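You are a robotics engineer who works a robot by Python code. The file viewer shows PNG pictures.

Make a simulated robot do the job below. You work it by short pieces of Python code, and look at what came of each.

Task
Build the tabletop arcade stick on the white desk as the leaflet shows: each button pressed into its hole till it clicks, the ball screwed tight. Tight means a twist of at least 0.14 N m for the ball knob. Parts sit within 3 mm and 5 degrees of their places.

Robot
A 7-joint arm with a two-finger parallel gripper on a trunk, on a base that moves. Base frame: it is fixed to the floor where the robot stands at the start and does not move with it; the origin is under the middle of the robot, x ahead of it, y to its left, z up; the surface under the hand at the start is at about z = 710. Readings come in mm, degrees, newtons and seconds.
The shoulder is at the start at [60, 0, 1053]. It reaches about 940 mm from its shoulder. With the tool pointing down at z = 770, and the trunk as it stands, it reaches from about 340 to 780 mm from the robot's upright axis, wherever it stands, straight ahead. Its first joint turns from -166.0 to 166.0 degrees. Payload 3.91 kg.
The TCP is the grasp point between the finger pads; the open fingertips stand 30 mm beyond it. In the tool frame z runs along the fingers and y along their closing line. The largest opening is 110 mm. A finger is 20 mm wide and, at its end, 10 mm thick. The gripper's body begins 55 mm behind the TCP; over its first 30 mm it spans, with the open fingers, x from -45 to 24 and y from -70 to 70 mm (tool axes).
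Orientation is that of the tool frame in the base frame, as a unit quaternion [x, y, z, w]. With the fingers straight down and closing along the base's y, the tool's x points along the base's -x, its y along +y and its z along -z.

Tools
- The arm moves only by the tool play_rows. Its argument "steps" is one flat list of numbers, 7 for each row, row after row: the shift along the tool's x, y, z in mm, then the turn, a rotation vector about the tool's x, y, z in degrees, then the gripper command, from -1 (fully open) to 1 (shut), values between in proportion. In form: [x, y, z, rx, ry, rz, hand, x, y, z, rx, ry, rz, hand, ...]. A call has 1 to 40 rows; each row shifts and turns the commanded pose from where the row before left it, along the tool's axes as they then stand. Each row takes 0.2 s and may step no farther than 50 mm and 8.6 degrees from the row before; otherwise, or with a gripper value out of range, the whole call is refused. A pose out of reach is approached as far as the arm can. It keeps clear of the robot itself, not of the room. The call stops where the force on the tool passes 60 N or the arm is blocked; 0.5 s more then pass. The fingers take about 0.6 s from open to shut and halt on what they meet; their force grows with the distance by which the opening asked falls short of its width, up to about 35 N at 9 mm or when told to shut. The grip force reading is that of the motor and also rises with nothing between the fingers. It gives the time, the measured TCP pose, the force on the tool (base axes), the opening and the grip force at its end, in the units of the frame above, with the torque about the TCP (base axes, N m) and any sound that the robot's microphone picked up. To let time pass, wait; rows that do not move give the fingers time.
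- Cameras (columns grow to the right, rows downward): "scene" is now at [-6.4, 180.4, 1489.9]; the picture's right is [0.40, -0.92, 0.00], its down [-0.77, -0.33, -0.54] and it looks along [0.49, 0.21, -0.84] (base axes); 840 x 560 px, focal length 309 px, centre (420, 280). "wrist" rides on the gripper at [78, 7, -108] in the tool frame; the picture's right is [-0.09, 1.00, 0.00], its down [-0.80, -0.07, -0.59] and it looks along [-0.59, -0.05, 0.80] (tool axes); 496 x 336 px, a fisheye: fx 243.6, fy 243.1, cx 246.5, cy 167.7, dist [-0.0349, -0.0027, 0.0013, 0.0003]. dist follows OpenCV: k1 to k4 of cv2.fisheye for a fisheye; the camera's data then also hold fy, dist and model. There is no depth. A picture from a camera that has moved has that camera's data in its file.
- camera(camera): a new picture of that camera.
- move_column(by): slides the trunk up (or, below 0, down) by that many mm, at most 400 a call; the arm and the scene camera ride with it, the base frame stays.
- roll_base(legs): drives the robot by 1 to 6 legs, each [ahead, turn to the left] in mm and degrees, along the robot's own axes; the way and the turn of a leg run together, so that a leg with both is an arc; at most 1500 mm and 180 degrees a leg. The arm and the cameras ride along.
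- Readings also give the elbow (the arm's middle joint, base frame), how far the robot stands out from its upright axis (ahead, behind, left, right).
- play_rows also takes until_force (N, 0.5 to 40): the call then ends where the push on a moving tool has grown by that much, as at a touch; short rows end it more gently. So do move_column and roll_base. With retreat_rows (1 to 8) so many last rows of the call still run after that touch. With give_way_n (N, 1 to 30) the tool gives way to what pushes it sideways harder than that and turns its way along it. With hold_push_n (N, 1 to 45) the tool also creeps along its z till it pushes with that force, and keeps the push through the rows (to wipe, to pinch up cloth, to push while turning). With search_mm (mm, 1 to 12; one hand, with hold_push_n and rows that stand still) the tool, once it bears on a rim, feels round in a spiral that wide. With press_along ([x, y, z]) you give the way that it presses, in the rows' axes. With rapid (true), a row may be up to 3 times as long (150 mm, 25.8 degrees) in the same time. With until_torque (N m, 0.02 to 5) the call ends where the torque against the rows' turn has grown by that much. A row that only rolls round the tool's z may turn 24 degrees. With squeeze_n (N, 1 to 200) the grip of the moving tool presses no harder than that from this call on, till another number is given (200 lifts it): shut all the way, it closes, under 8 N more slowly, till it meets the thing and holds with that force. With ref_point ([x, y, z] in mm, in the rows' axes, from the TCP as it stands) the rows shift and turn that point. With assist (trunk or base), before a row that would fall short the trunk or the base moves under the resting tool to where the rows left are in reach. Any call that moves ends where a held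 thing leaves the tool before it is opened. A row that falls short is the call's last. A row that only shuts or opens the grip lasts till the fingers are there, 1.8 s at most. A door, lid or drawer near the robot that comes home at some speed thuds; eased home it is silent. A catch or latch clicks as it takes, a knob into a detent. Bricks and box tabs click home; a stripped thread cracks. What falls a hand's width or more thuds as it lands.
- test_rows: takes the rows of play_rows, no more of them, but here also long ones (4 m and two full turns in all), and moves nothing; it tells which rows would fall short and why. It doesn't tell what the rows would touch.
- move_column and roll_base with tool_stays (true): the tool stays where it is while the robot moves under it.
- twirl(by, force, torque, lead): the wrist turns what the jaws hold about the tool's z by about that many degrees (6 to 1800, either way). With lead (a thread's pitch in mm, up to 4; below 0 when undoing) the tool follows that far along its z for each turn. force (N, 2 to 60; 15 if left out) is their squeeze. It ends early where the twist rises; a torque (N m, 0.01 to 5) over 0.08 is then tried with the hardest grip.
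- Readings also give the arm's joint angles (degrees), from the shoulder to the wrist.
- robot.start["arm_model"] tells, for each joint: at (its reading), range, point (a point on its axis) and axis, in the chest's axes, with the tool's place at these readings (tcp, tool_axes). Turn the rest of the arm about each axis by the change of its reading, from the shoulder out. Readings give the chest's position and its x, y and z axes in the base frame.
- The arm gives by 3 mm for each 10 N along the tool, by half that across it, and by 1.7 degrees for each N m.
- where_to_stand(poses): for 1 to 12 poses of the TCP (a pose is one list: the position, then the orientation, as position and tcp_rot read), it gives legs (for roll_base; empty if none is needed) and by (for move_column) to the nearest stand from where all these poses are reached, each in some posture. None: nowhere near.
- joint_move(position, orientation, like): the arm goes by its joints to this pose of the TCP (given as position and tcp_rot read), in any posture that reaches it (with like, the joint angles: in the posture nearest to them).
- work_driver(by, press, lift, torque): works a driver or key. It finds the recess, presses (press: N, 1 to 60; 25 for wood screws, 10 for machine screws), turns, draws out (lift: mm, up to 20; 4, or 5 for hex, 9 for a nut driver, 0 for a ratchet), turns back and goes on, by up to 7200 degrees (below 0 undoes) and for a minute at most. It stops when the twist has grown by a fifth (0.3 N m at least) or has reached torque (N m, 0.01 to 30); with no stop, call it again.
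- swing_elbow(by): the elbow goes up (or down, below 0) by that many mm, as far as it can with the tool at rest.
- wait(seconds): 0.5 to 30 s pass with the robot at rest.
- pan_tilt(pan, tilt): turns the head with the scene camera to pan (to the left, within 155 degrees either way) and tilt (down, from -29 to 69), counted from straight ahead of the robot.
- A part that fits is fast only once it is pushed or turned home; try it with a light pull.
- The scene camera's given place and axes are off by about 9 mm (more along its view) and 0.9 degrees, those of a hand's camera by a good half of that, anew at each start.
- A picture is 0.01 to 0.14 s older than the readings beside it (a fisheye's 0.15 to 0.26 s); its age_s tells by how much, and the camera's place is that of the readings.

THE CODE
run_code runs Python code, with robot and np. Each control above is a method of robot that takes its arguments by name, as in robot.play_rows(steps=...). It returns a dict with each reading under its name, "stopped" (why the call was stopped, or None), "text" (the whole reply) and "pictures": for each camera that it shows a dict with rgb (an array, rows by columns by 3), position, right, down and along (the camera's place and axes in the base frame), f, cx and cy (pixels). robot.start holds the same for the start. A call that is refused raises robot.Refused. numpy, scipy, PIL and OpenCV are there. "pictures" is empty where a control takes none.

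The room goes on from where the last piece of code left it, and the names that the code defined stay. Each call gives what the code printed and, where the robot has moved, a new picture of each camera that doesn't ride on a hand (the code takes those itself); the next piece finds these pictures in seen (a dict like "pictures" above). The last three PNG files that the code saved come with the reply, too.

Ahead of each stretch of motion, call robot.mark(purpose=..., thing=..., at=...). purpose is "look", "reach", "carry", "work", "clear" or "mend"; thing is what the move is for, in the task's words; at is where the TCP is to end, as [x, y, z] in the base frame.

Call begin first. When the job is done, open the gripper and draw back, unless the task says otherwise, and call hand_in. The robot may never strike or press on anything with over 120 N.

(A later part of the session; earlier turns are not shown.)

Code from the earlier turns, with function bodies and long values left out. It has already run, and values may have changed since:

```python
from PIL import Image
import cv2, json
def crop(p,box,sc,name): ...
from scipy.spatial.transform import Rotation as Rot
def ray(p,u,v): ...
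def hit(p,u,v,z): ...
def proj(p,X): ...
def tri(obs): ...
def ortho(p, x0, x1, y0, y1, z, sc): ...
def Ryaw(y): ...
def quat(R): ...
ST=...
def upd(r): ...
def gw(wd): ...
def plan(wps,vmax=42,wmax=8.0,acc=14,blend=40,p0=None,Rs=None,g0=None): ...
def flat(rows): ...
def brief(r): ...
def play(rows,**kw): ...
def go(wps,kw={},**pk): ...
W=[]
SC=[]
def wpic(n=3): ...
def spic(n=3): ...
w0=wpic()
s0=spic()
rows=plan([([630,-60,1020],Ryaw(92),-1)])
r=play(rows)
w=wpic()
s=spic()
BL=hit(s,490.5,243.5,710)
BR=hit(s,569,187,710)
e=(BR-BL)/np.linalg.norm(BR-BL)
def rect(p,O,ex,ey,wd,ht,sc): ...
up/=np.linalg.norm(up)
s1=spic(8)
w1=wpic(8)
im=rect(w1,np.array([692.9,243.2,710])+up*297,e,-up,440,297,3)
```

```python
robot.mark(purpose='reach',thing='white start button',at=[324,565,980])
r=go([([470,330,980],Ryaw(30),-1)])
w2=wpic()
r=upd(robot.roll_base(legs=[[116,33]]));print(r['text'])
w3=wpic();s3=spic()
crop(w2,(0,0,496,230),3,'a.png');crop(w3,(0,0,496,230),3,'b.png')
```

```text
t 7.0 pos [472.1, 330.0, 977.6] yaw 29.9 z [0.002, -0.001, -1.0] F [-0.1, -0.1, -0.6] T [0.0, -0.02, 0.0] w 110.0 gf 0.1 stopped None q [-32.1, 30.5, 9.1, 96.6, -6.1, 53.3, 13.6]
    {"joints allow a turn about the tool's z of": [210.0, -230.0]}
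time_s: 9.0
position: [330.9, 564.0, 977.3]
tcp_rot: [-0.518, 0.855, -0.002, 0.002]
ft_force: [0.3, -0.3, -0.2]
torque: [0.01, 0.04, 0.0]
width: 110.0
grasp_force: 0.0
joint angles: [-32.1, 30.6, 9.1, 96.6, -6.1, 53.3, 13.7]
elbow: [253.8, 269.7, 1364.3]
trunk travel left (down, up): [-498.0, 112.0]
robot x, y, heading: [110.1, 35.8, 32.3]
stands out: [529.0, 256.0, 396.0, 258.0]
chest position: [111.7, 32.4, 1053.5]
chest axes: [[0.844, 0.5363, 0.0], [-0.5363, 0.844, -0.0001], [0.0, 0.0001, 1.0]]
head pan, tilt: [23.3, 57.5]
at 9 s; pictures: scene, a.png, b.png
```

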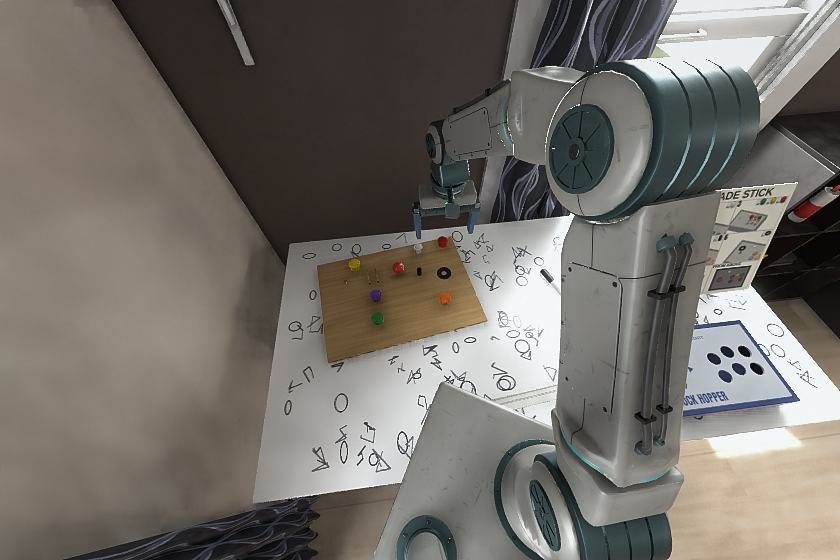

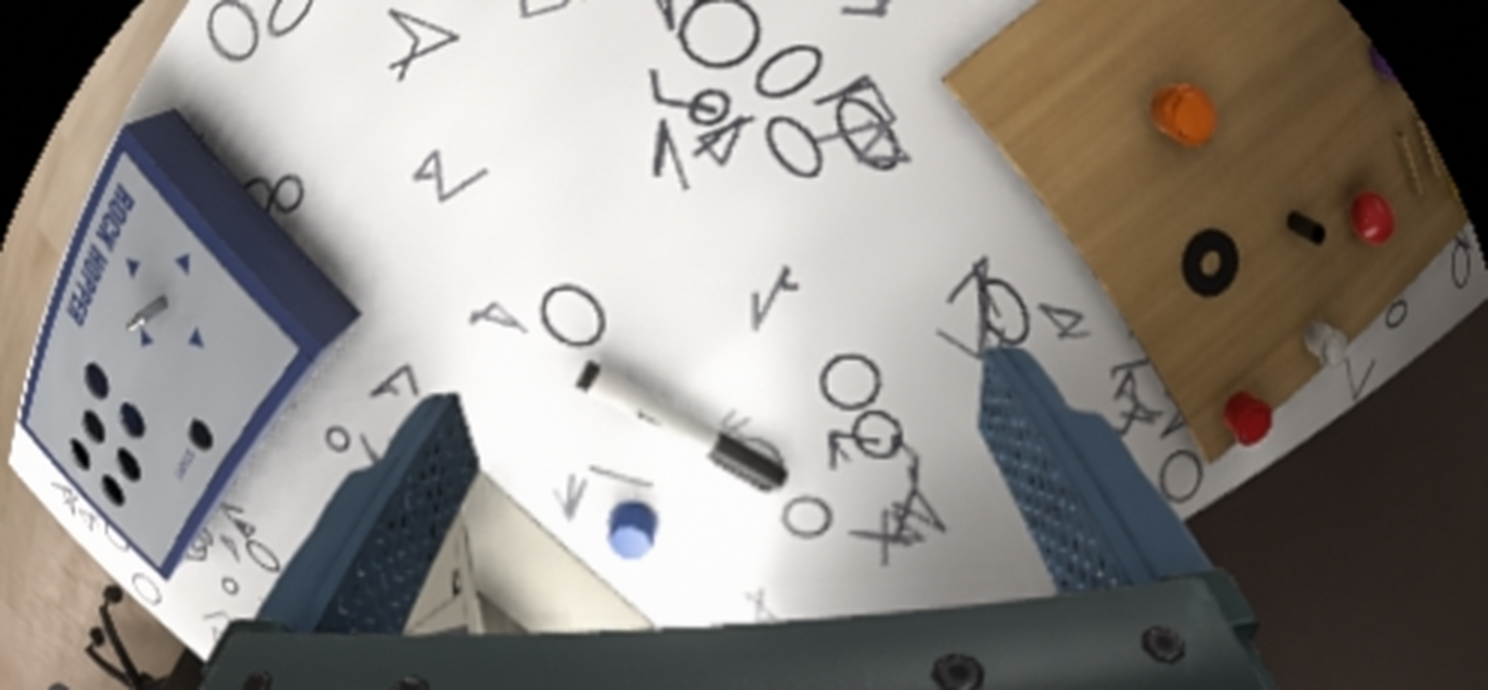

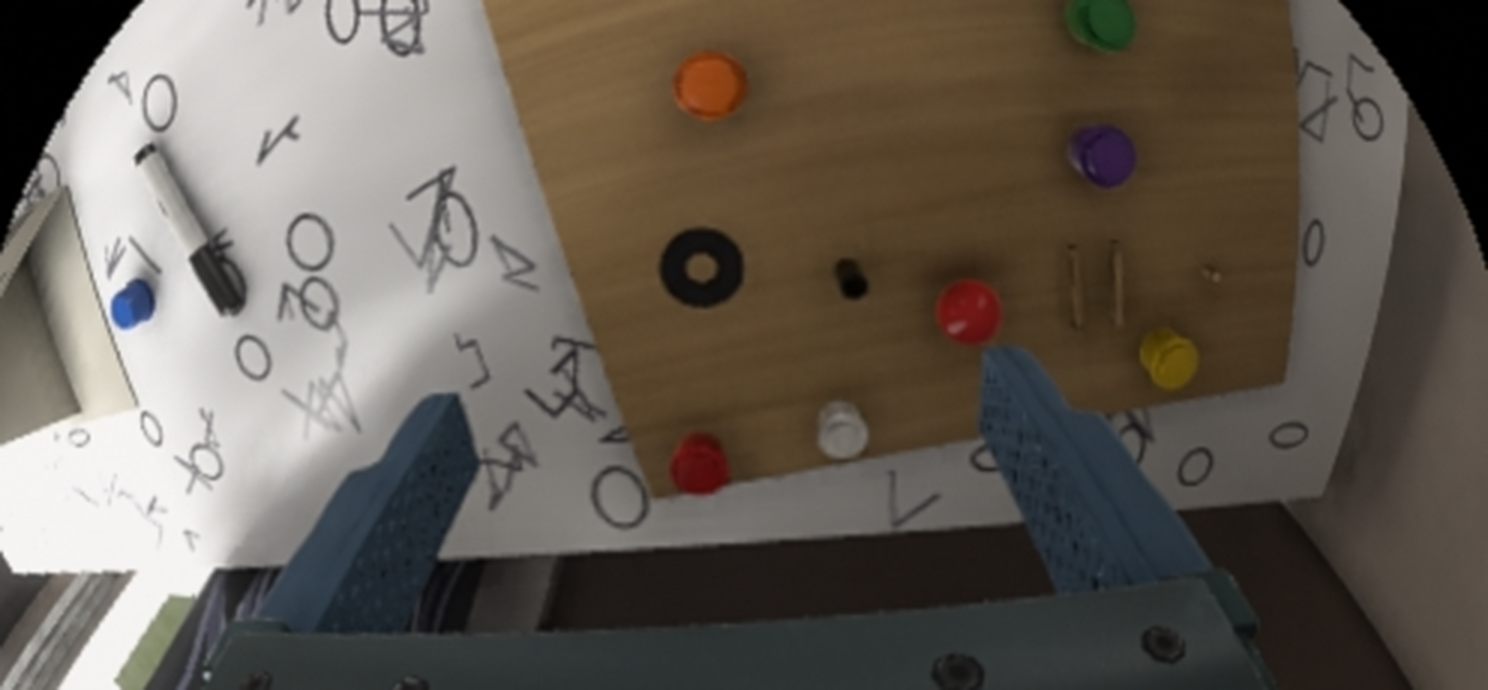

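```python
def tile(items,r=16,sc=10,name='a.png',cols=4,gain=1.0,gamma=1.0):
    ims=[]
    for p,u,v in items:
        u=int(round(u));v=int(round(v))
        im=Image.fromarray(p['rgb']).crop((u-r,v-r,u+r,v+r)).resize((2*r*sc,2*r*sc),Image.BICUBIC)
        ims.append(np.clip(255*(np.array(im)*gain/255)**gamma,0,255).astype(np.uint8))
    while len(ims)%cols: ims.append(np.zeros_like(ims[0]))
    Image.fromarray(np.vstack([np.hstack(ims[i:i+cols]) for i in range(0,len(ims),cols)])).save(name)
tile([(w2,211,176),(w3,44,101),(s1,455,230),(w0,290,200),(w2,395,38),(w2,416,139),(w2,442,114),(w3,281,143),(w3,233,154),(w3,389,119),(w3,367,52),(w3,236,28),(w3,366,95),(w3,404,91),(w2,435,76),(w2,49,105)],gamma=0.8)
for p in [w0,w1,w2,w3]:
    print(p['R'].T@(p['position']-p['tcp']), np.round(p['R'].T@np.c_[p['right'],p['down'],p['along']],4).tolist())
```

```text
[  77.7    7.4 -108.3] [[-0.0881, -0.7994, -0.5942], [0.9961, -0.0711, -0.052], [-0.0008, -0.5966, 0.8025]]
[  78.4    6.8 -108.1] [[-0.0878, -0.8012, -0.592], [0.9961, -0.0703, -0.0525], [0.0004, -0.5944, 0.8043]]
[  78.9    5.7 -109.2] [[-0.0888, -0.8009, -0.5922], [0.996, -0.0696, -0.0552], [0.0029, -0.5947, 0.804]]
[  77.8    5.6 -108.9] [[-0.0881, -0.801, -0.5922], [0.9961, -0.0716, -0.0514], [-0.0013, -0.5944, 0.8041]]
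at 9 s; pictures: a.png
```

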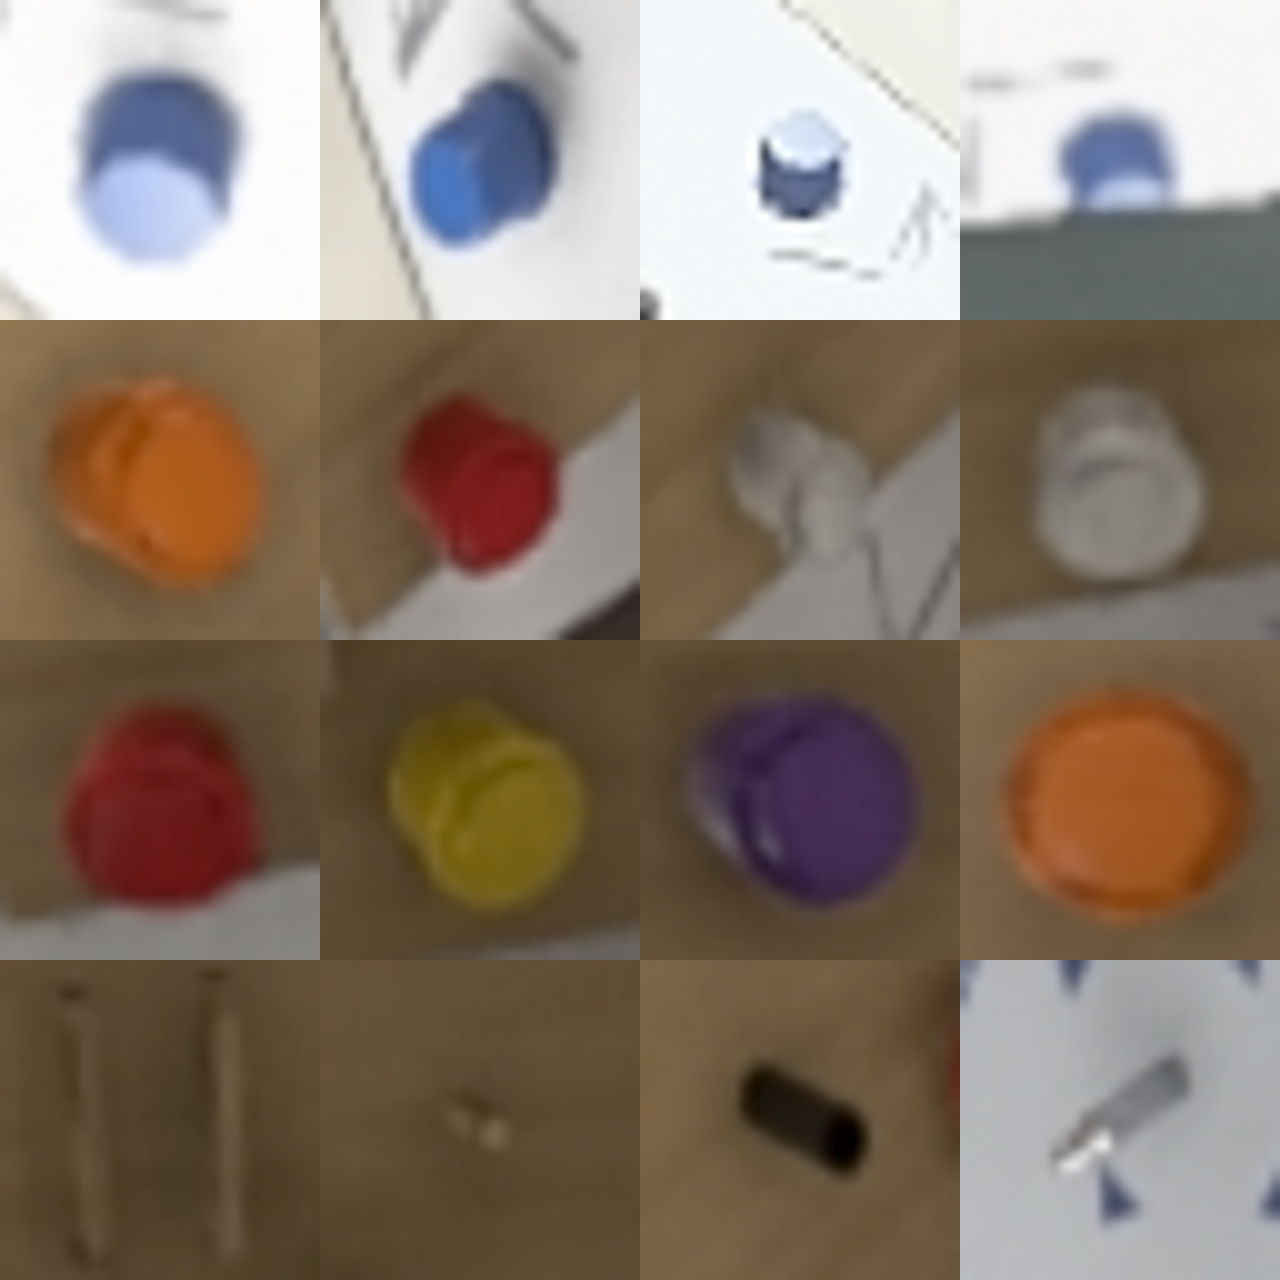

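```python
from scipy.optimize import least_squares
def Rc(p): 
    M=np.c_[p['right'],p['down'],p['along']];U,_,Vt=np.linalg.svd(M);return U@Vt
CR=Rot.from_matrix([p['R'].T@Rc(p) for p in [w0,w1,w2,w3]]).mean().as_matrix();CT=np.array([78.,6.9,-108.3])
def withpose(p,o,M):
    q=dict(p);q['position']=o;q['right'],q['down'],q['along']=M[:,0],M[:,1],M[:,2];return q
def corr(p,c,n=np.zeros(6)):
    M=Rc(p);d=np.asarray(c)+n
    return withpose(p,p['position']+M@d[:3],M@Rot.from_rotvec(np.radians(d[3:])).as_matrix())
toolcam=withpose(w3,CT,CR)
def overlay(p,box,sc,curves,name,gamma=1.0,ret=False):
    im=np.array(Image.fromarray(p['rgb']).crop(box).resize(((box[2]-box[0])*sc,(box[3]-box[1])*sc),Image.BICUBIC))
    im=np.ascontiguousarray((255*(im/255)**gamma).astype(np.uint8))
    for c in curves:
        uv=(proj(p,np.array(c,float))+0.5-box[:2])*sc-0.5
        if len(uv)==1: cv2.drawMarker(im,tuple(int(round(x)) for x in uv[0]),(0,255,0),cv2.MARKER_CROSS,9,1)
        else: cv2.polylines(im,[np.round(uv*16).astype(np.int32)],False,(0,255,0),1,cv2.LINE_AA,4)
    if ret: return im
    Image.fromarray(im).save(name)
def fingers(wd): 
    return [[[10,sg*wd/2,-30],[10,sg*wd/2,30],[-10,sg*wd/2,30],[-10,sg*wd/2,-30]] for sg in(1,-1)]+[[[10,sg*wd/2,30],[10,sg*(wd/2+10),30]] for sg in (1,-1)]
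overlay(withpose(w2,CT,CR),(70,95,420,220),4,fingers(110),'a.png',0.7)
def deskmask(p):
    g=p['rgb'].astype(float);mx=g.max(2);mn=g.min(2)
    m=((mn>95)&(mx-mn<0.13*mx)).astype(np.uint8)
    m=cv2.morphologyEx(m,cv2.MORPH_CLOSE,np.ones((5,5),np.uint8))
    if p.get('model')=='fisheye': m[192:]=0
    return m
ims=[]
for p in [w0,w1,w2,w3,s1,s3]:
    q=dict(p);q['rgb']=p['rgb']*deskmask(p)[...,None]
    ims.append(ortho(q,-250,1100,-350,950,710,0.4))
Image.fromarray(np.vstack([np.hstack(ims[:3]),np.hstack(ims[3:])])).save('b.png')
```

```text
at 9 s; pictures: a.png, b.png
```

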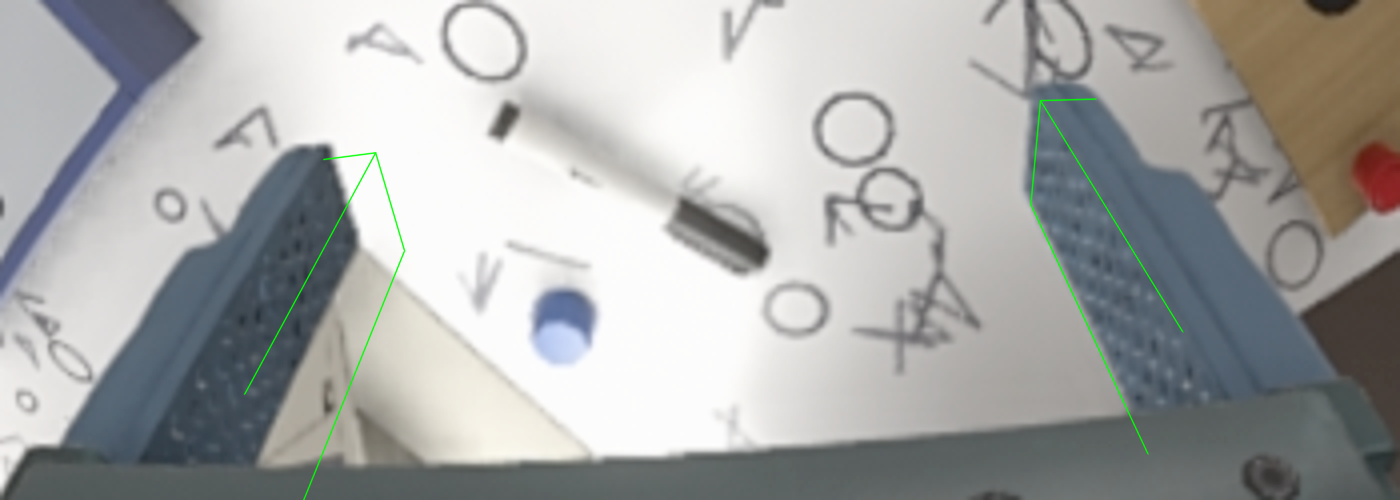

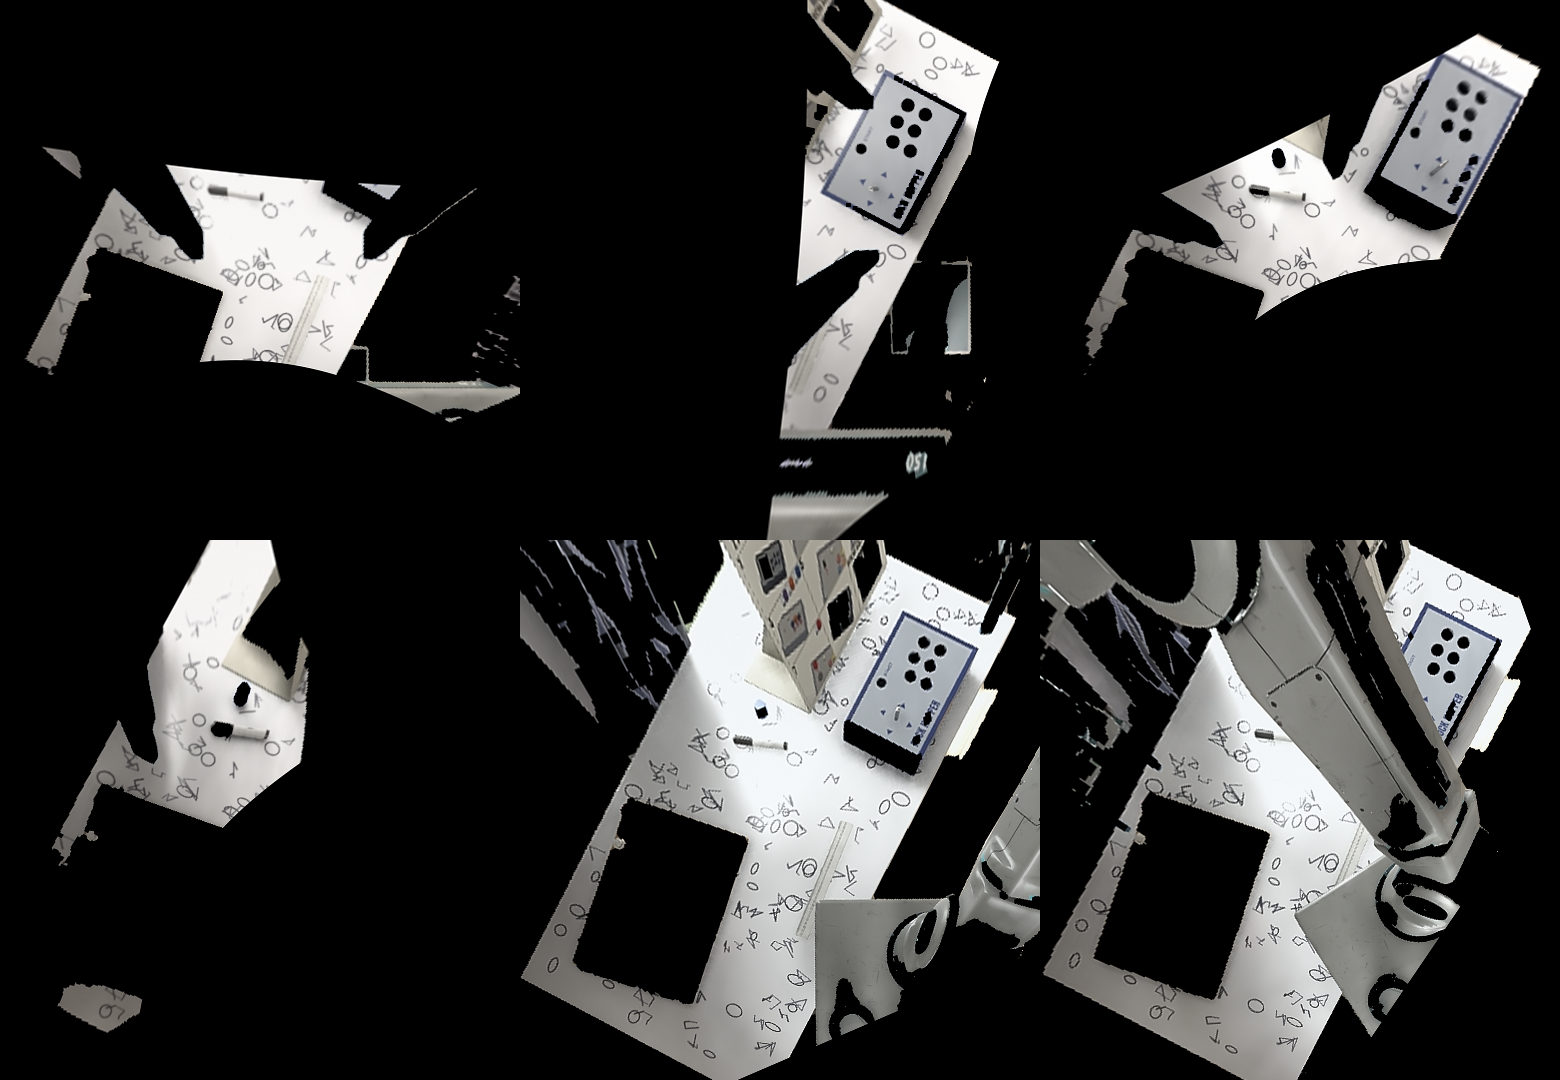

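```python
from matplotlib.path import Path as MPath
```

```text
Traceback (most recent call last):
  File "code10", line 2, in <module>
    from matplotlib.path import Path as MPath
ModuleNotFoundError: No module named 'matplotlib'
at 9 s; pictures: none, as the robot has not moved
```

```python
X0,X1,Y0,Y1=-250,1100,-350,950
def g2(x,y): return (Y1-y, X1-x)
def polymask(polys,val=1,base=0):
    m=np.full((X1-X0,Y1-Y0),base,np.uint8)
    for P in polys: cv2.fillPoly(m,[np.array([g2(*q) for q in P],np.int32)],val)
    return m
DESK=polymask([[(-260,340),(930,-280),(1100,100),(1100,360),(20,925)]])
for P in [[(485,-45),(800,-210),(920,10),(600,175)],[(650,220),(1060,10),(1100,300),(760,440)],[(-80,505),(365,355),(470,685),(30,835)],[(585,275),(640,275),(650,440),(595,440)],[(90,215),(410,100),(430,165),(110,280)]]:
    DESK&=polymask([P],0,1)
def orthof(p,z,region):
    xs=np.arange(X1,X0,-1.); ys=np.arange(Y1,Y0,-1.)
    X,Y=np.meshgrid(xs,ys,indexing='ij');P=np.stack([X,Y,np.full_like(X,z)],-1)
    uv=proj(p,P).astype(np.float32)
    g=p['rgb'].astype(np.float32).mean(2)
    bg=cv2.GaussianBlur(cv2.morphologyEx(g,cv2.MORPH_CLOSE,np.ones((9,9),np.uint8)),(0,0),1)
    ink=np.clip(1-g/np.maximum(bg,1),0,1)
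    m=cv2.erode(deskmask(p),np.ones((3,3),np.uint8))
    return cv2.GaussianBlur(cv2.remap(ink*m,uv[...,0],uv[...,1],cv2.INTER_CUBIC),(0,0),1.3), cv2.remap(m,uv[...,0],uv[...,1],cv2.INTER_NEAREST)&region&(((P-p['position'])@p['along'])>0)
def match(pa,A,mA,pb,B,mB,z,h=22,sr=32,th=0.75):
    ok=cv2.erode(mA&mB,np.ones((2*h-10,2*h-10),np.uint8))
    if ok.sum()==0: return []
    pts=cv2.goodFeaturesToTrack(A,120,0.05,22,mask=ok,blockSize=25)
    out=[]
    if pts is None: return out
    for c,r_ in pts[:,0].astype(int):
        if min(c,r_)<h+sr+1 or c>A.shape[1]-h-sr-2 or r_>A.shape[0]-h-sr-2: continue
        T=A[r_-h:r_+h+1,c-h:c+h+1]
        if T.std()<0.02: continue
        N=cv2.matchTemplate(B[r_-h-sr:r_+h+sr+1,c-h-sr:c+h+sr+1],T,cv2.TM_CCOEFF_NORMED)
        _,mx,_,(i,j)=cv2.minMaxLoc(N)
        if mx<th or min(i,j)==0 or max(i,j)==2*sr: continue
        di=.5*(N[j,i-1]-N[j,i+1])/(N[j,i-1]-2*mx+N[j,i+1]);dj=.5*(N[j-1,i]-N[j+1,i])/(N[j-1,i]-2*mx+N[j+1,i])
        out.append((proj(pa,[X1-r_,Y1-c,z]),proj(pb,[X1-(r_+j+dj-sr),Y1-(c+i+di-sr),z])))
    return out
def rays(p,uv):
    uv=np.asarray(uv,float)
    if p.get('model')=='fisheye':
        xd=(uv[...,0]-p['cx'])/p['f']; yd=(uv[...,1]-p['cy'])/p['fy']; td=np.maximum(np.hypot(xd,yd),1e-9); t=td; k=p['dist']
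        for i in range(10): t=td/(1+k[0]*t**2+k[1]*t**4+k[2]*t**6+k[3]*t**8)
        d=np.stack([np.sin(t)*xd/td,np.sin(t)*yd/td,np.cos(t)],-1)
    else:
        d=np.stack([(uv[...,0]-p['cx'])/p['f'],(uv[...,1]-p['cy'])/p['f'],np.ones(uv.shape[:-1])],-1);d/=np.linalg.norm(d,axis=-1,keepdims=True)
    return d@np.c_[p['right'],p['down'],p['along']].T
def hits(p,uv,z):
    D=rays(p,uv);o=p['position'];return o+D*((z-o[2])/D[...,2])[...,None]
PICS=[w0,w1,w2,w3,s1,s3]
OR=[orthof(p,710,DESK) for p in PICS]
MM={}
for i in range(6):
    for j in range(i+1,6):
        m=match(PICS[i],*OR[i],PICS[j],*OR[j],710)
        if m: MM[i,j,'desk']=np.array(m)
print({k:len(v) for k,v in MM.items()})
def cams(x):
    out=[]
    for i,p in enumerate(PICS):
        isw=p.get('model')=='fisheye'
        q=corr(p,x[0:6] if isw else x[6:12],x[18+6*i:24+6*i])
        if isw: q['f']=p['f']*(1+x[15]);q['fy']=p['fy']*(1+x[15])
        else: q['f']=p['f']*(1+x[16])
        out.append(q)
    return out
def res(x,fs=1e-4,verbose=False):
    C=cams(x);R=[]
    for (i,j,pl),m in MM.items():
        z=x[{'desk':12,'panel':13,'board':14}[pl]]
        a=hits(C[i],m[:,0],z);b=hits(C[j],m[:,1],z)
        sg=0.25*np.hypot(np.linalg.norm(a-C[i]['position'],axis=1)/C[i]['f'],np.linalg.norm(b-C[j]['position'],axis=1)/C[j]['f'])
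        R.append(((a-b)[:,:2]/sg[:,None]).ravel())
        if verbose: print(i,j,pl,len(m),np.median(a-b,0)[:2].round(2).tolist(),np.median(np.linalg.norm(a-b,axis=1)).round(2))
    R=np.concatenate(R);R=np.sign(R)*np.sqrt(4*np.log1p(R**2/4))
    pr=[x[0:6]/[4,4,6,.5,.5,.5],x[6:12]/[7,7,12,.9,.9,.9],(x[12:15]-[710,760,722])/20,x[15:18]/fs,x[18:]/np.tile([.5,.5,.5,.1,.1,.1],len(PICS))]
    return np.concatenate([R]+pr)
np.set_printoptions(precision=2,suppress=True,linewidth=160)
for fs in [1e-4,0.02]:
    x=np.zeros(18+6*len(PICS));x[12:15]=710,760,722
    o=least_squares(res,x,args=(fs,),x_scale='jac');x=o.x;sd=np.sqrt(np.diag(np.linalg.inv(o.jac.T@o.jac)))
    print('cost',o.cost);print(x[:15],x[15:17]*100);print(sd[:15],sd[15:17]*100);print(x[18:].reshape(-1,6))
    print('cam in tool',CT+CR@x[:3])
res(x,verbose=True);
```

```text
{(0, 1, 'desk'): 1, (0, 2, 'desk'): 14, (0, 3, 'desk'): 5, (0, 4, 'desk'): 23, (0, 5, 'desk'): 18, (1, 2, 'desk'): 3, (1, 4, 'desk'): 7, (1, 5, 'desk'): 4, (2, 3, 'desk'): 13, (2, 4, 'desk'): 29, (2, 5, 'desk'): 21, (3, 4, 'desk'): 14, (3, 5, 'desk'): 16, (4, 5, 'desk'): 63}
cost 99.44073491252107
[  5.95   2.15   7.53   0.32  -0.05   0.11  -0.07 -10.87   4.29   0.66  -0.38   0.74 710.44 760.   722.  ] [-0. -0.]
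[ 0.73  2.62  3.56  0.09  0.07  0.11  1.23  2.54  3.82  0.1   0.1   0.11  4.4  20.   20.  ] [0.01 0.01]
[[-0.39  0.07 -0.26 -0.04 -0.08 -0.03]
 [ 0.1   0.12 -0.27 -0.01 -0.06  0.18]
 [ 0.15  0.05  0.36  0.04  0.19 -0.02]
 [ 0.23 -0.21  0.23  0.02 -0.05 -0.12]
 [-0.41 -0.18  0.11  0.01 -0.    0.02]
 [ 0.41  0.12 -0.1   0.   -0.   -0.01]]
cam in tool [  71.29   12.28 -103.52]
cost 97.90746761269317
[  6.     2.33   7.55   0.32  -0.05   0.12  -0.08 -11.81   7.44   0.61  -0.39   0.74 710.76 760.   722.  ] [-0.04 -0.4 ]
[ 0.75  2.63  3.59  0.09  0.08  0.11  1.23  2.59  4.31  0.11  0.1   0.11  4.42 20.   20.  ] [0.15 0.23]
[[-0.35  0.05 -0.24 -0.03 -0.08 -0.03]
 [ 0.1   0.14 -0.28 -0.01 -0.06  0.18]
 [ 0.13  0.06  0.32  0.04  0.2  -0.02]
 [ 0.22 -0.21  0.25  0.01 -0.06 -0.12]
 [-0.36 -0.23  0.06  0.   -0.01  0.02]
 [ 0.36  0.17 -0.04  0.01  0.   -0.01]]
cam in tool [  71.13   12.32 -103.62]
0 1 desk 1 [-0.16, 0.09] 0.18
0 2 desk 14 [0.06, -0.05] 0.2
0 3 desk 5 [-0.07, -0.08] 0.28
0 4 desk 23 [0.05, 0.06] 0.25
0 5 desk 18 [0.01, 0.11] 0.22
1 2 desk 3 [-0.15, -0.33] 0.57
1 4 desk 7 [0.13, 0.09] 0.42
1 5 desk 4 [-0.04, 0.42] 0.46
2 3 desk 13 [-0.01, -0.03] 0.14
2 4 desk 29 [-0.03, -0.07] 0.32
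2 5 desk 21 [-0.04, -0.04] 0.3
3 4 desk 14 [-0.06, -0.15] 0.32
3 5 desk 16 [0.06, -0.04] 0.27
4 5 desk 63 [0.05, -0.04] 0.2
at 9 s; pictures: none, as the robot has not moved
```

```python
x=np.zeros(18+6*len(PICS));x[12:15]=710,760,722
XB=least_squares(res,x,args=(1e-4,),x_scale='jac').x
def tcam(p): return corr(withpose(p,CT,CR),XB[:6])
a=overlay(tcam(w2),(120,115,180,175),10,fingers(110),None,0.7,True);b=overlay(tcam(w1),(310,105,370,165),10,fingers(110),None,0.7,True)
Image.fromarray(np.hstack([a,b])).save('a.png')
C=cams(XB)
c0,c1,c2,c3,cs1,cs3=C
def z3(u,v): return ((u+.5)/3-.5,(v+.5)/3-.5)
def z25(u,v): return ((u+.5)/2.5-.5,(v+.5)/2.5-.5)
print('washer',tri([(c2,*z3(1210,262)),(c3,*z3(702,267))]))
print('ball',tri([(c2,*z3(1372,218)),(c3,*z3(968,312))]))
print('boardcorner',tri([(c2,*z3(1210,465)),(c3,*z3(652,499))]))
print('panel corner',tri([(c2,*z3(298,350)),(c1,*z25(638,427))]))
print('start',tri([(c2,*z3(201,435)),(c1,*z25(503,350))]))
print('b1',tri([(c2,*z3(97,381)),(c1,*z25(488,204))]))
def tl(u0,v0,a,b): return (u0-16+(a%320+.5)/10-.5,v0-16+(b%320+.5)/10-.5)
print('orange top',tri([(c2,*tl(395,38,195,495)),(c3,*tl(236,28,1125,800))]))
print('white top',tri([(c2,*tl(442,114,833,512)),(c3,*tl(281,143,1122,520))]))
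print('blue top',tri([(c2,*tl(211,176,150,208)),(c3,*tl(44,101,449,187))]))
print('sleeve top',tri([(c2,*tl(435,76,845,1140)),(c3,*z3(853,284))]))
print('shaft top',tri([(c2,*tl(49,105,1063,1162)),(c1,*z25(629,320))]))
```

```text
washer (array([367.27, 590.4 , 720.64]), [array([-0. , -0.1]), array([-0. ,  0.1])])
ball (array([260.32, 676.54, 737.97]), [array([ 0. , -0.2]), array([-0.1,  0.2])])
boardcorner (array([475.72, 695.27, 720.93]), [array([-0. , -0.2]), array([-0.1,  0.2])])
panel corner (array([620.17, 140.08, 764.83]), [array([-0.1, -0.9]), array([-0.6,  0.5])])
start (array([709.41,  68.15, 764.13]), [array([-0. , -0.2]), array([-0.2,  0.2])])
b1 (array([704.02, -36.71, 764.48]), [array([-0. , -0.2]), array([-0.2,  0.2])])
orange top (array([309.97, 511.87, 747.75]), [array([ 0. , -0.5]), array([-0.3,  0.5])])
white top (array([351.88, 705.51, 746.55]), [array([0., 0.]), array([ 0., -0.])])
blue top (array([688.78, 359.7 , 736.21]), [array([-0. , -0.1]), array([-0. ,  0.1])])
sleeve top (array([305.04, 629.68, 747.8 ]), [array([ 0. , -0.2]), array([-0.1,  0.3])])
shaft top (array([622.74,  33.88, 798.64]), [array([-0.1, -0.9]), array([-0.8,  0.6])])
at 9 s; pictures: a.png
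```

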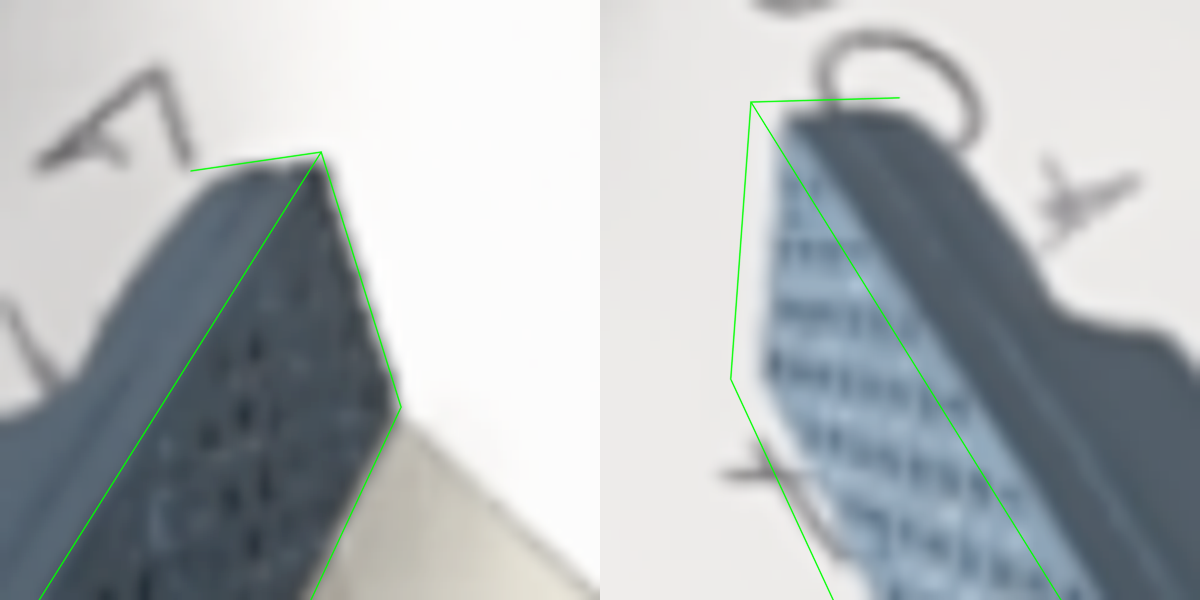

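```python
FING=[(110,-1,1,151.9,130.6),(110,-1,-1,159.6,155.8),(110,1,1,327.9,116.2),(110,1,-1,326.0,142.6)]
def res2(y):
    x=y[:-2];hw,ex=y[-2:]
    q=corr(withpose(w0,CT,CR),x[:6])
    f=np.concatenate([(proj(q,[sx*hw,sy*(wd/2+ex),30])-[u,v])/0.5 for wd,sy,sx,u,v in FING])
    return np.r_[res(x),f,(hw-10)/1,ex/0.5]
def fit():
    global XB,C
    x=np.zeros(18+6*len(PICS));x[:18]=XB[:18]
    o=least_squares(res2,np.r_[x,10,0],x_scale='jac');XB=o.x[:-2];C=cams(XB)
    print('cost',o.cost,XB[:15],o.x[-2:],'cam in tool',CT+CR@XB[:3]);print(o.fun[-2-2*len(FING):-2]*.5)
fit()
c0,c1,c2,c3,cs1,cs3=C
ev=np.array([0.462,0.887,0]);eu=np.array([0.887,-0.462,0])
for u,v in [(100,572),(500,555),(900,535),(1250,502),(1322,497)]:
    X=hit(c3,*z3(u,v),XB[12]);print(X,X@eu,X@ev)
def vline(obs):
    A=[];b=[]
    for p,u,v in obs:
        D=ray(p,u,v);n=np.array([-D[1],D[0]]);n/=np.linalg.norm(n);A.append(n);b.append(n@p['position'][:2])
    X=np.linalg.lstsq(np.array(A),np.array(b),rcond=None)[0];return X,X@eu[:2],X@ev[:2],np.array(A)@X-b
print('corner',vline([(c3,*z3(1285,503)),(c3,*z3(1440,688)),(cs3,287,260),(cs3,112,3)]))
print('frame',vline([(c3,*z3(556,560)),(c3,*z3(541,622)),(cs3,478,222),(cs3,517,3),(cs1,349,222)]))
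print('white top',tri([(c2,*tl(442,114,833,512)),(c3,*tl(281,143,1122,520))]))
print('red top',tri([(c2,*tl(416,139,500,520)),(c3,*tl(233,154,158,850))]))
print('washer',tri([(c2,*z3(1210,262)),(c3,*z3(702,267))]))
crop(s1,(620,70,780,250),6,'a.png');crop(s0,(390,110,530,300),6,'b.png')
```

```text
cost 102.1352806216739 [  4.73   1.45   9.38   0.35  -0.04   0.11   1.3  -10.01   5.91   0.66  -0.41   0.73 708.51 760.   722.  ] [9.6  0.35] cam in tool [  70.86   11.02 -101.62]
[-0.07  0.32  0.   -0.11 -0.03 -0.27 -0.31  0.15]
[1037.2   453.66  708.51] 710.4094589333966 881.5855131931763
[601.46 680.44 708.51] 219.13352847920194 881.4280666974464
[361.6  810.96 708.51] -53.92938364633485 886.3810969224173
[105.34 941.55 708.51] -341.5619018261256 883.8237025835851
[ 28.2  984.37 708.51] -429.7680540284478 886.1648411193225
corner (array([ -20.72, 1130.24]), np.float64(-540.5516140980012), np.float64(992.9525092545592), array([ 10.95,  -9.58,  10.82, -12.2 ]))
frame (array([709.51, 806.14]), np.float64(256.90122574518136), np.float64(1042.83867397837), array([ 0.97, -2.  ,  8.99, -3.88, -4.08]))
white top (array([352.68, 704.76, 745.02]), [array([0., 0.]), array([ 0., -0.])])
red top (array([433.75, 684.68, 740.86]), [array([-0. , -0.1]), array([-0. ,  0.1])])
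washer (array([368.1 , 589.85, 718.89]), [array([-0., -0.]), array([-0.,  0.])])
at 9 s; pictures: a.png, b.png
```

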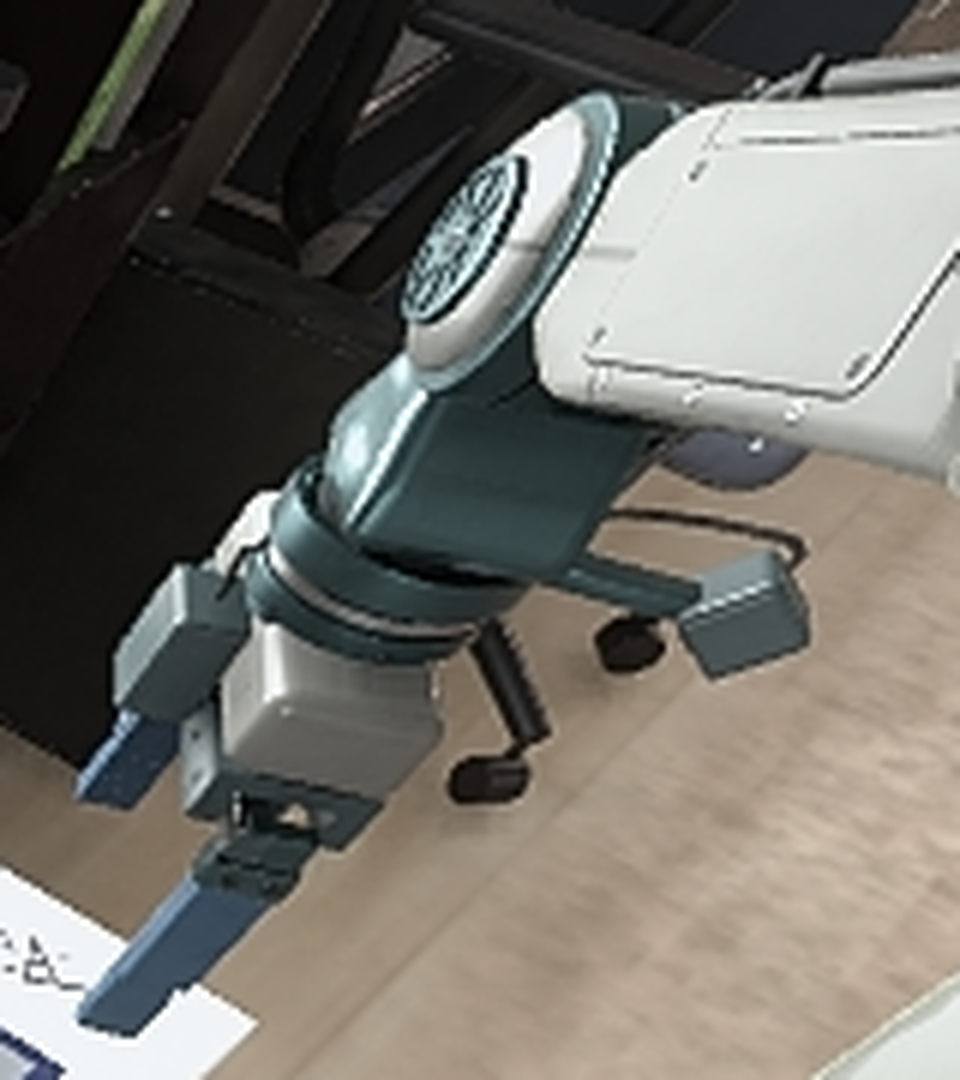

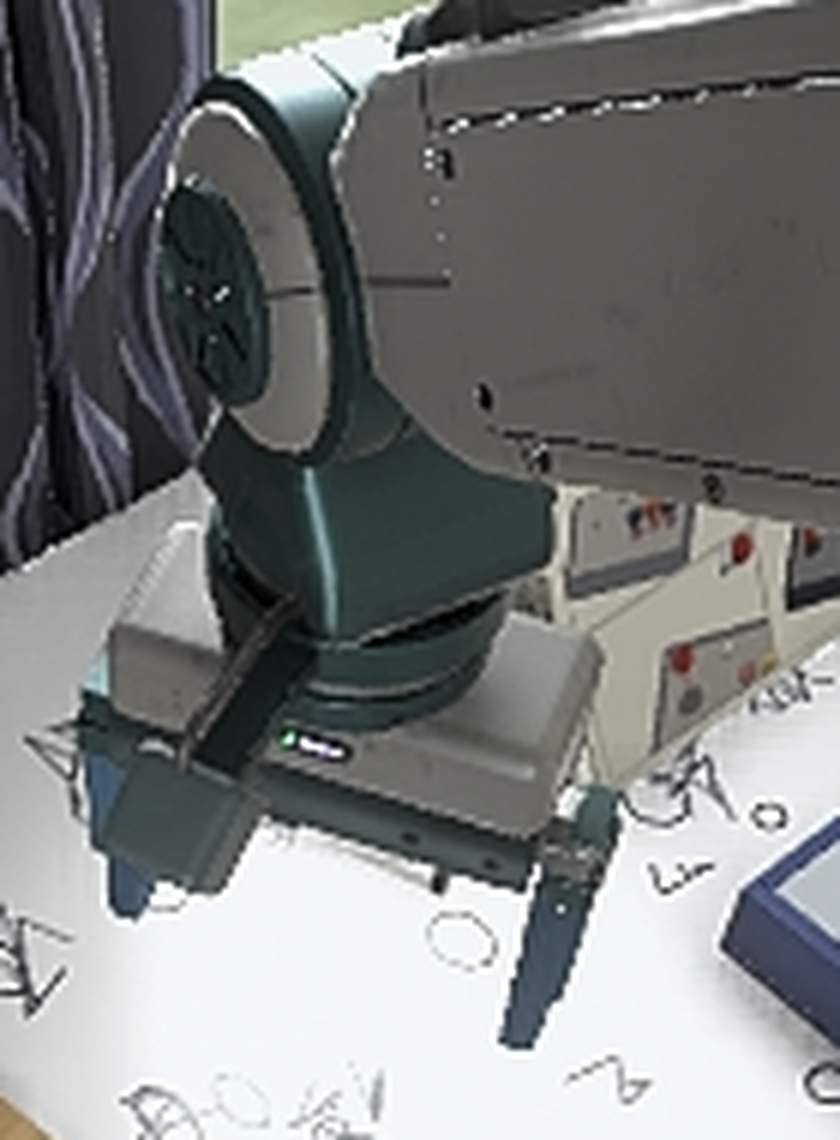

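```python
robot.mark(purpose='reach',thing='white start button',at=[352.7,704.8,770])
r=go([([352.7,704.8,850],Ryaw(60),gw(48)),([352.7,704.8,805],None,None)],blend=35)
w4=wpic(5)
print(w4['R'].T@(w4['position']-w4['tcp']))
crop(w4,(100,0,400,210),4,'a.png');tile([(w4,*proj(corr(w4,XB[:6]),[352.7,704.8,735]))],r=32,sc=14,cols=1,name='b.png')
```

```text
t 11.3 pos [353.3, 702.0, 804.8] yaw 59.9 z [-0.002, -0.004, -1.0] F [-0.5, 0.2, 0.6] T [0.0, 0.0, -0.01] w 48.7 gf 0.1 stopped None q [-37.5, 64.9, 6.9, 60.6, -7.6, 55.1, 17.3]
    {"joints allow a turn about the tool's z of": [180.0, -210.0]}
[  78.39    7.81 -108.45]
at 11 s; pictures: scene, a.png, b.png
```

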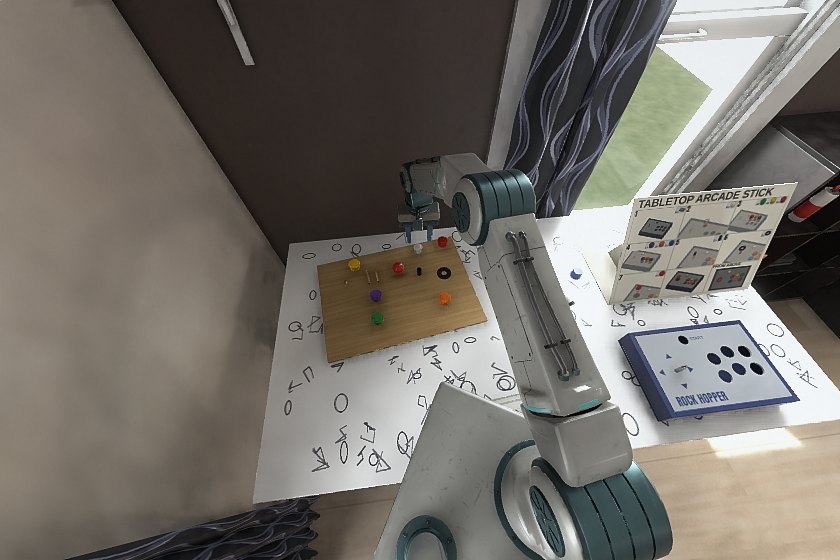

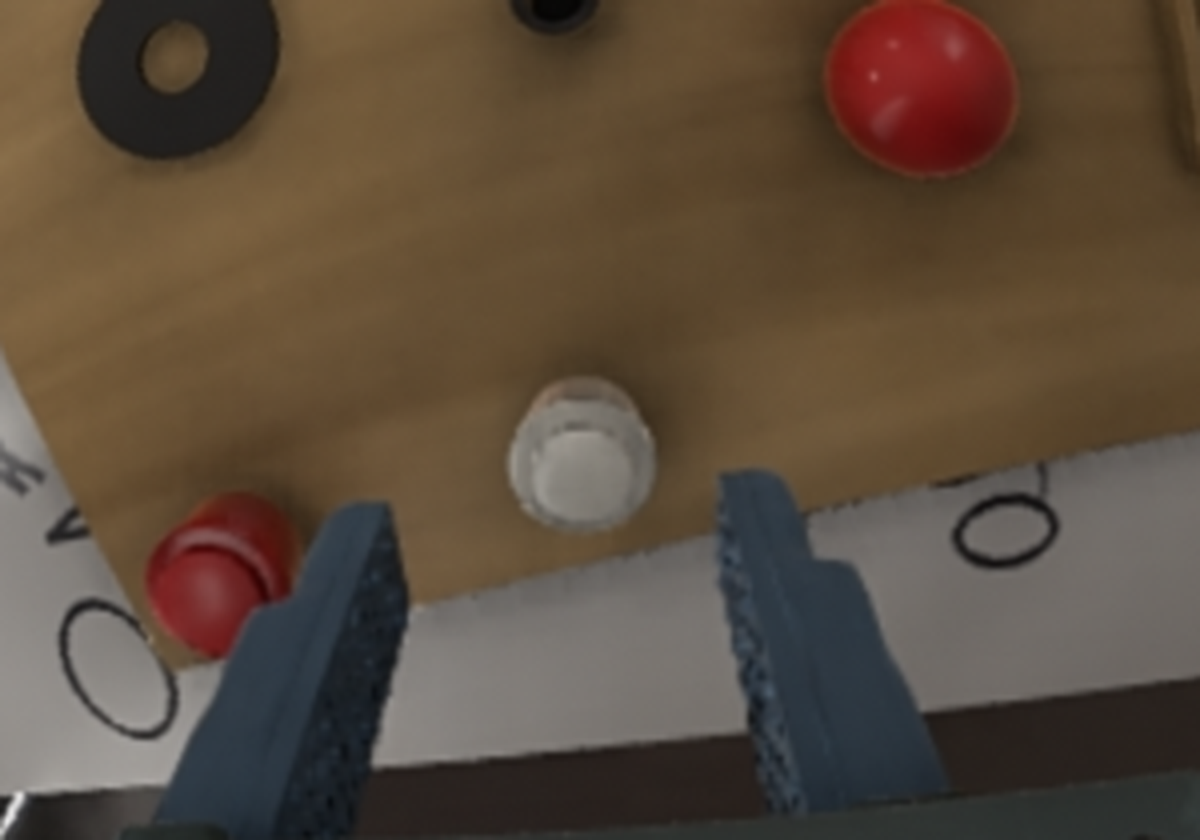

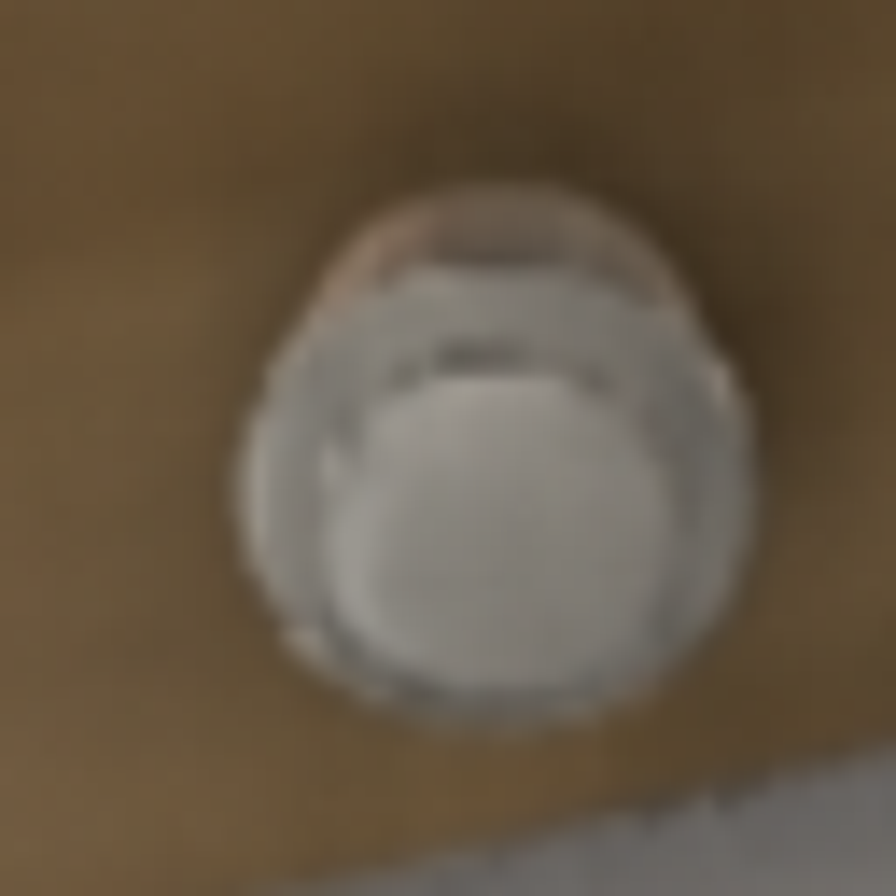

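```python
def addpic(p):
    PICS.append(p);OR.append(orthof(p,710,DESK));j=len(PICS)-1
    for i in range(j):
        m=match(PICS[i],*OR[i],PICS[j],*OR[j],710)
        if m: MM[i,j,'desk']=np.array(m)
    print({k:len(v) for k,v in MM.items() if k[1]==j})
addpic(w4);fit()
c0,c1,c2,c3,cs1,cs3,c4=C
a=overlay(tcam(w4),(170,110,230,170),10,fingers(48.7),None,0.7,True);b=overlay(tcam(w4),(260,105,320,165),10,fingers(48.7),None,0.7,True)
Image.fromarray(np.hstack([a,b])).save('a.png')
tile([(w4,156,144),(w4,146,20),(w4,330,25),(w4,246,114)],r=26,sc=12,cols=2,name='b.png',gamma=0.7)
```

```text
{(0, 6, 'desk'): 3, (2, 6, 'desk'): 2, (3, 6, 'desk'): 8, (4, 6, 'desk'): 2, (5, 6, 'desk'): 10}
cost 106.98320117693541 [  4.7    1.56   9.13   0.37  -0.02   0.05   1.27 -10.09   4.67   0.63  -0.45   0.67 707.92 760.   722.  ] [9.62 0.44] cam in tool [  70.93   10.99 -101.89]
[-0.03  0.24  0.01 -0.18 -0.02 -0.18 -0.31  0.25]
at 11 s; pictures: a.png, b.png
```

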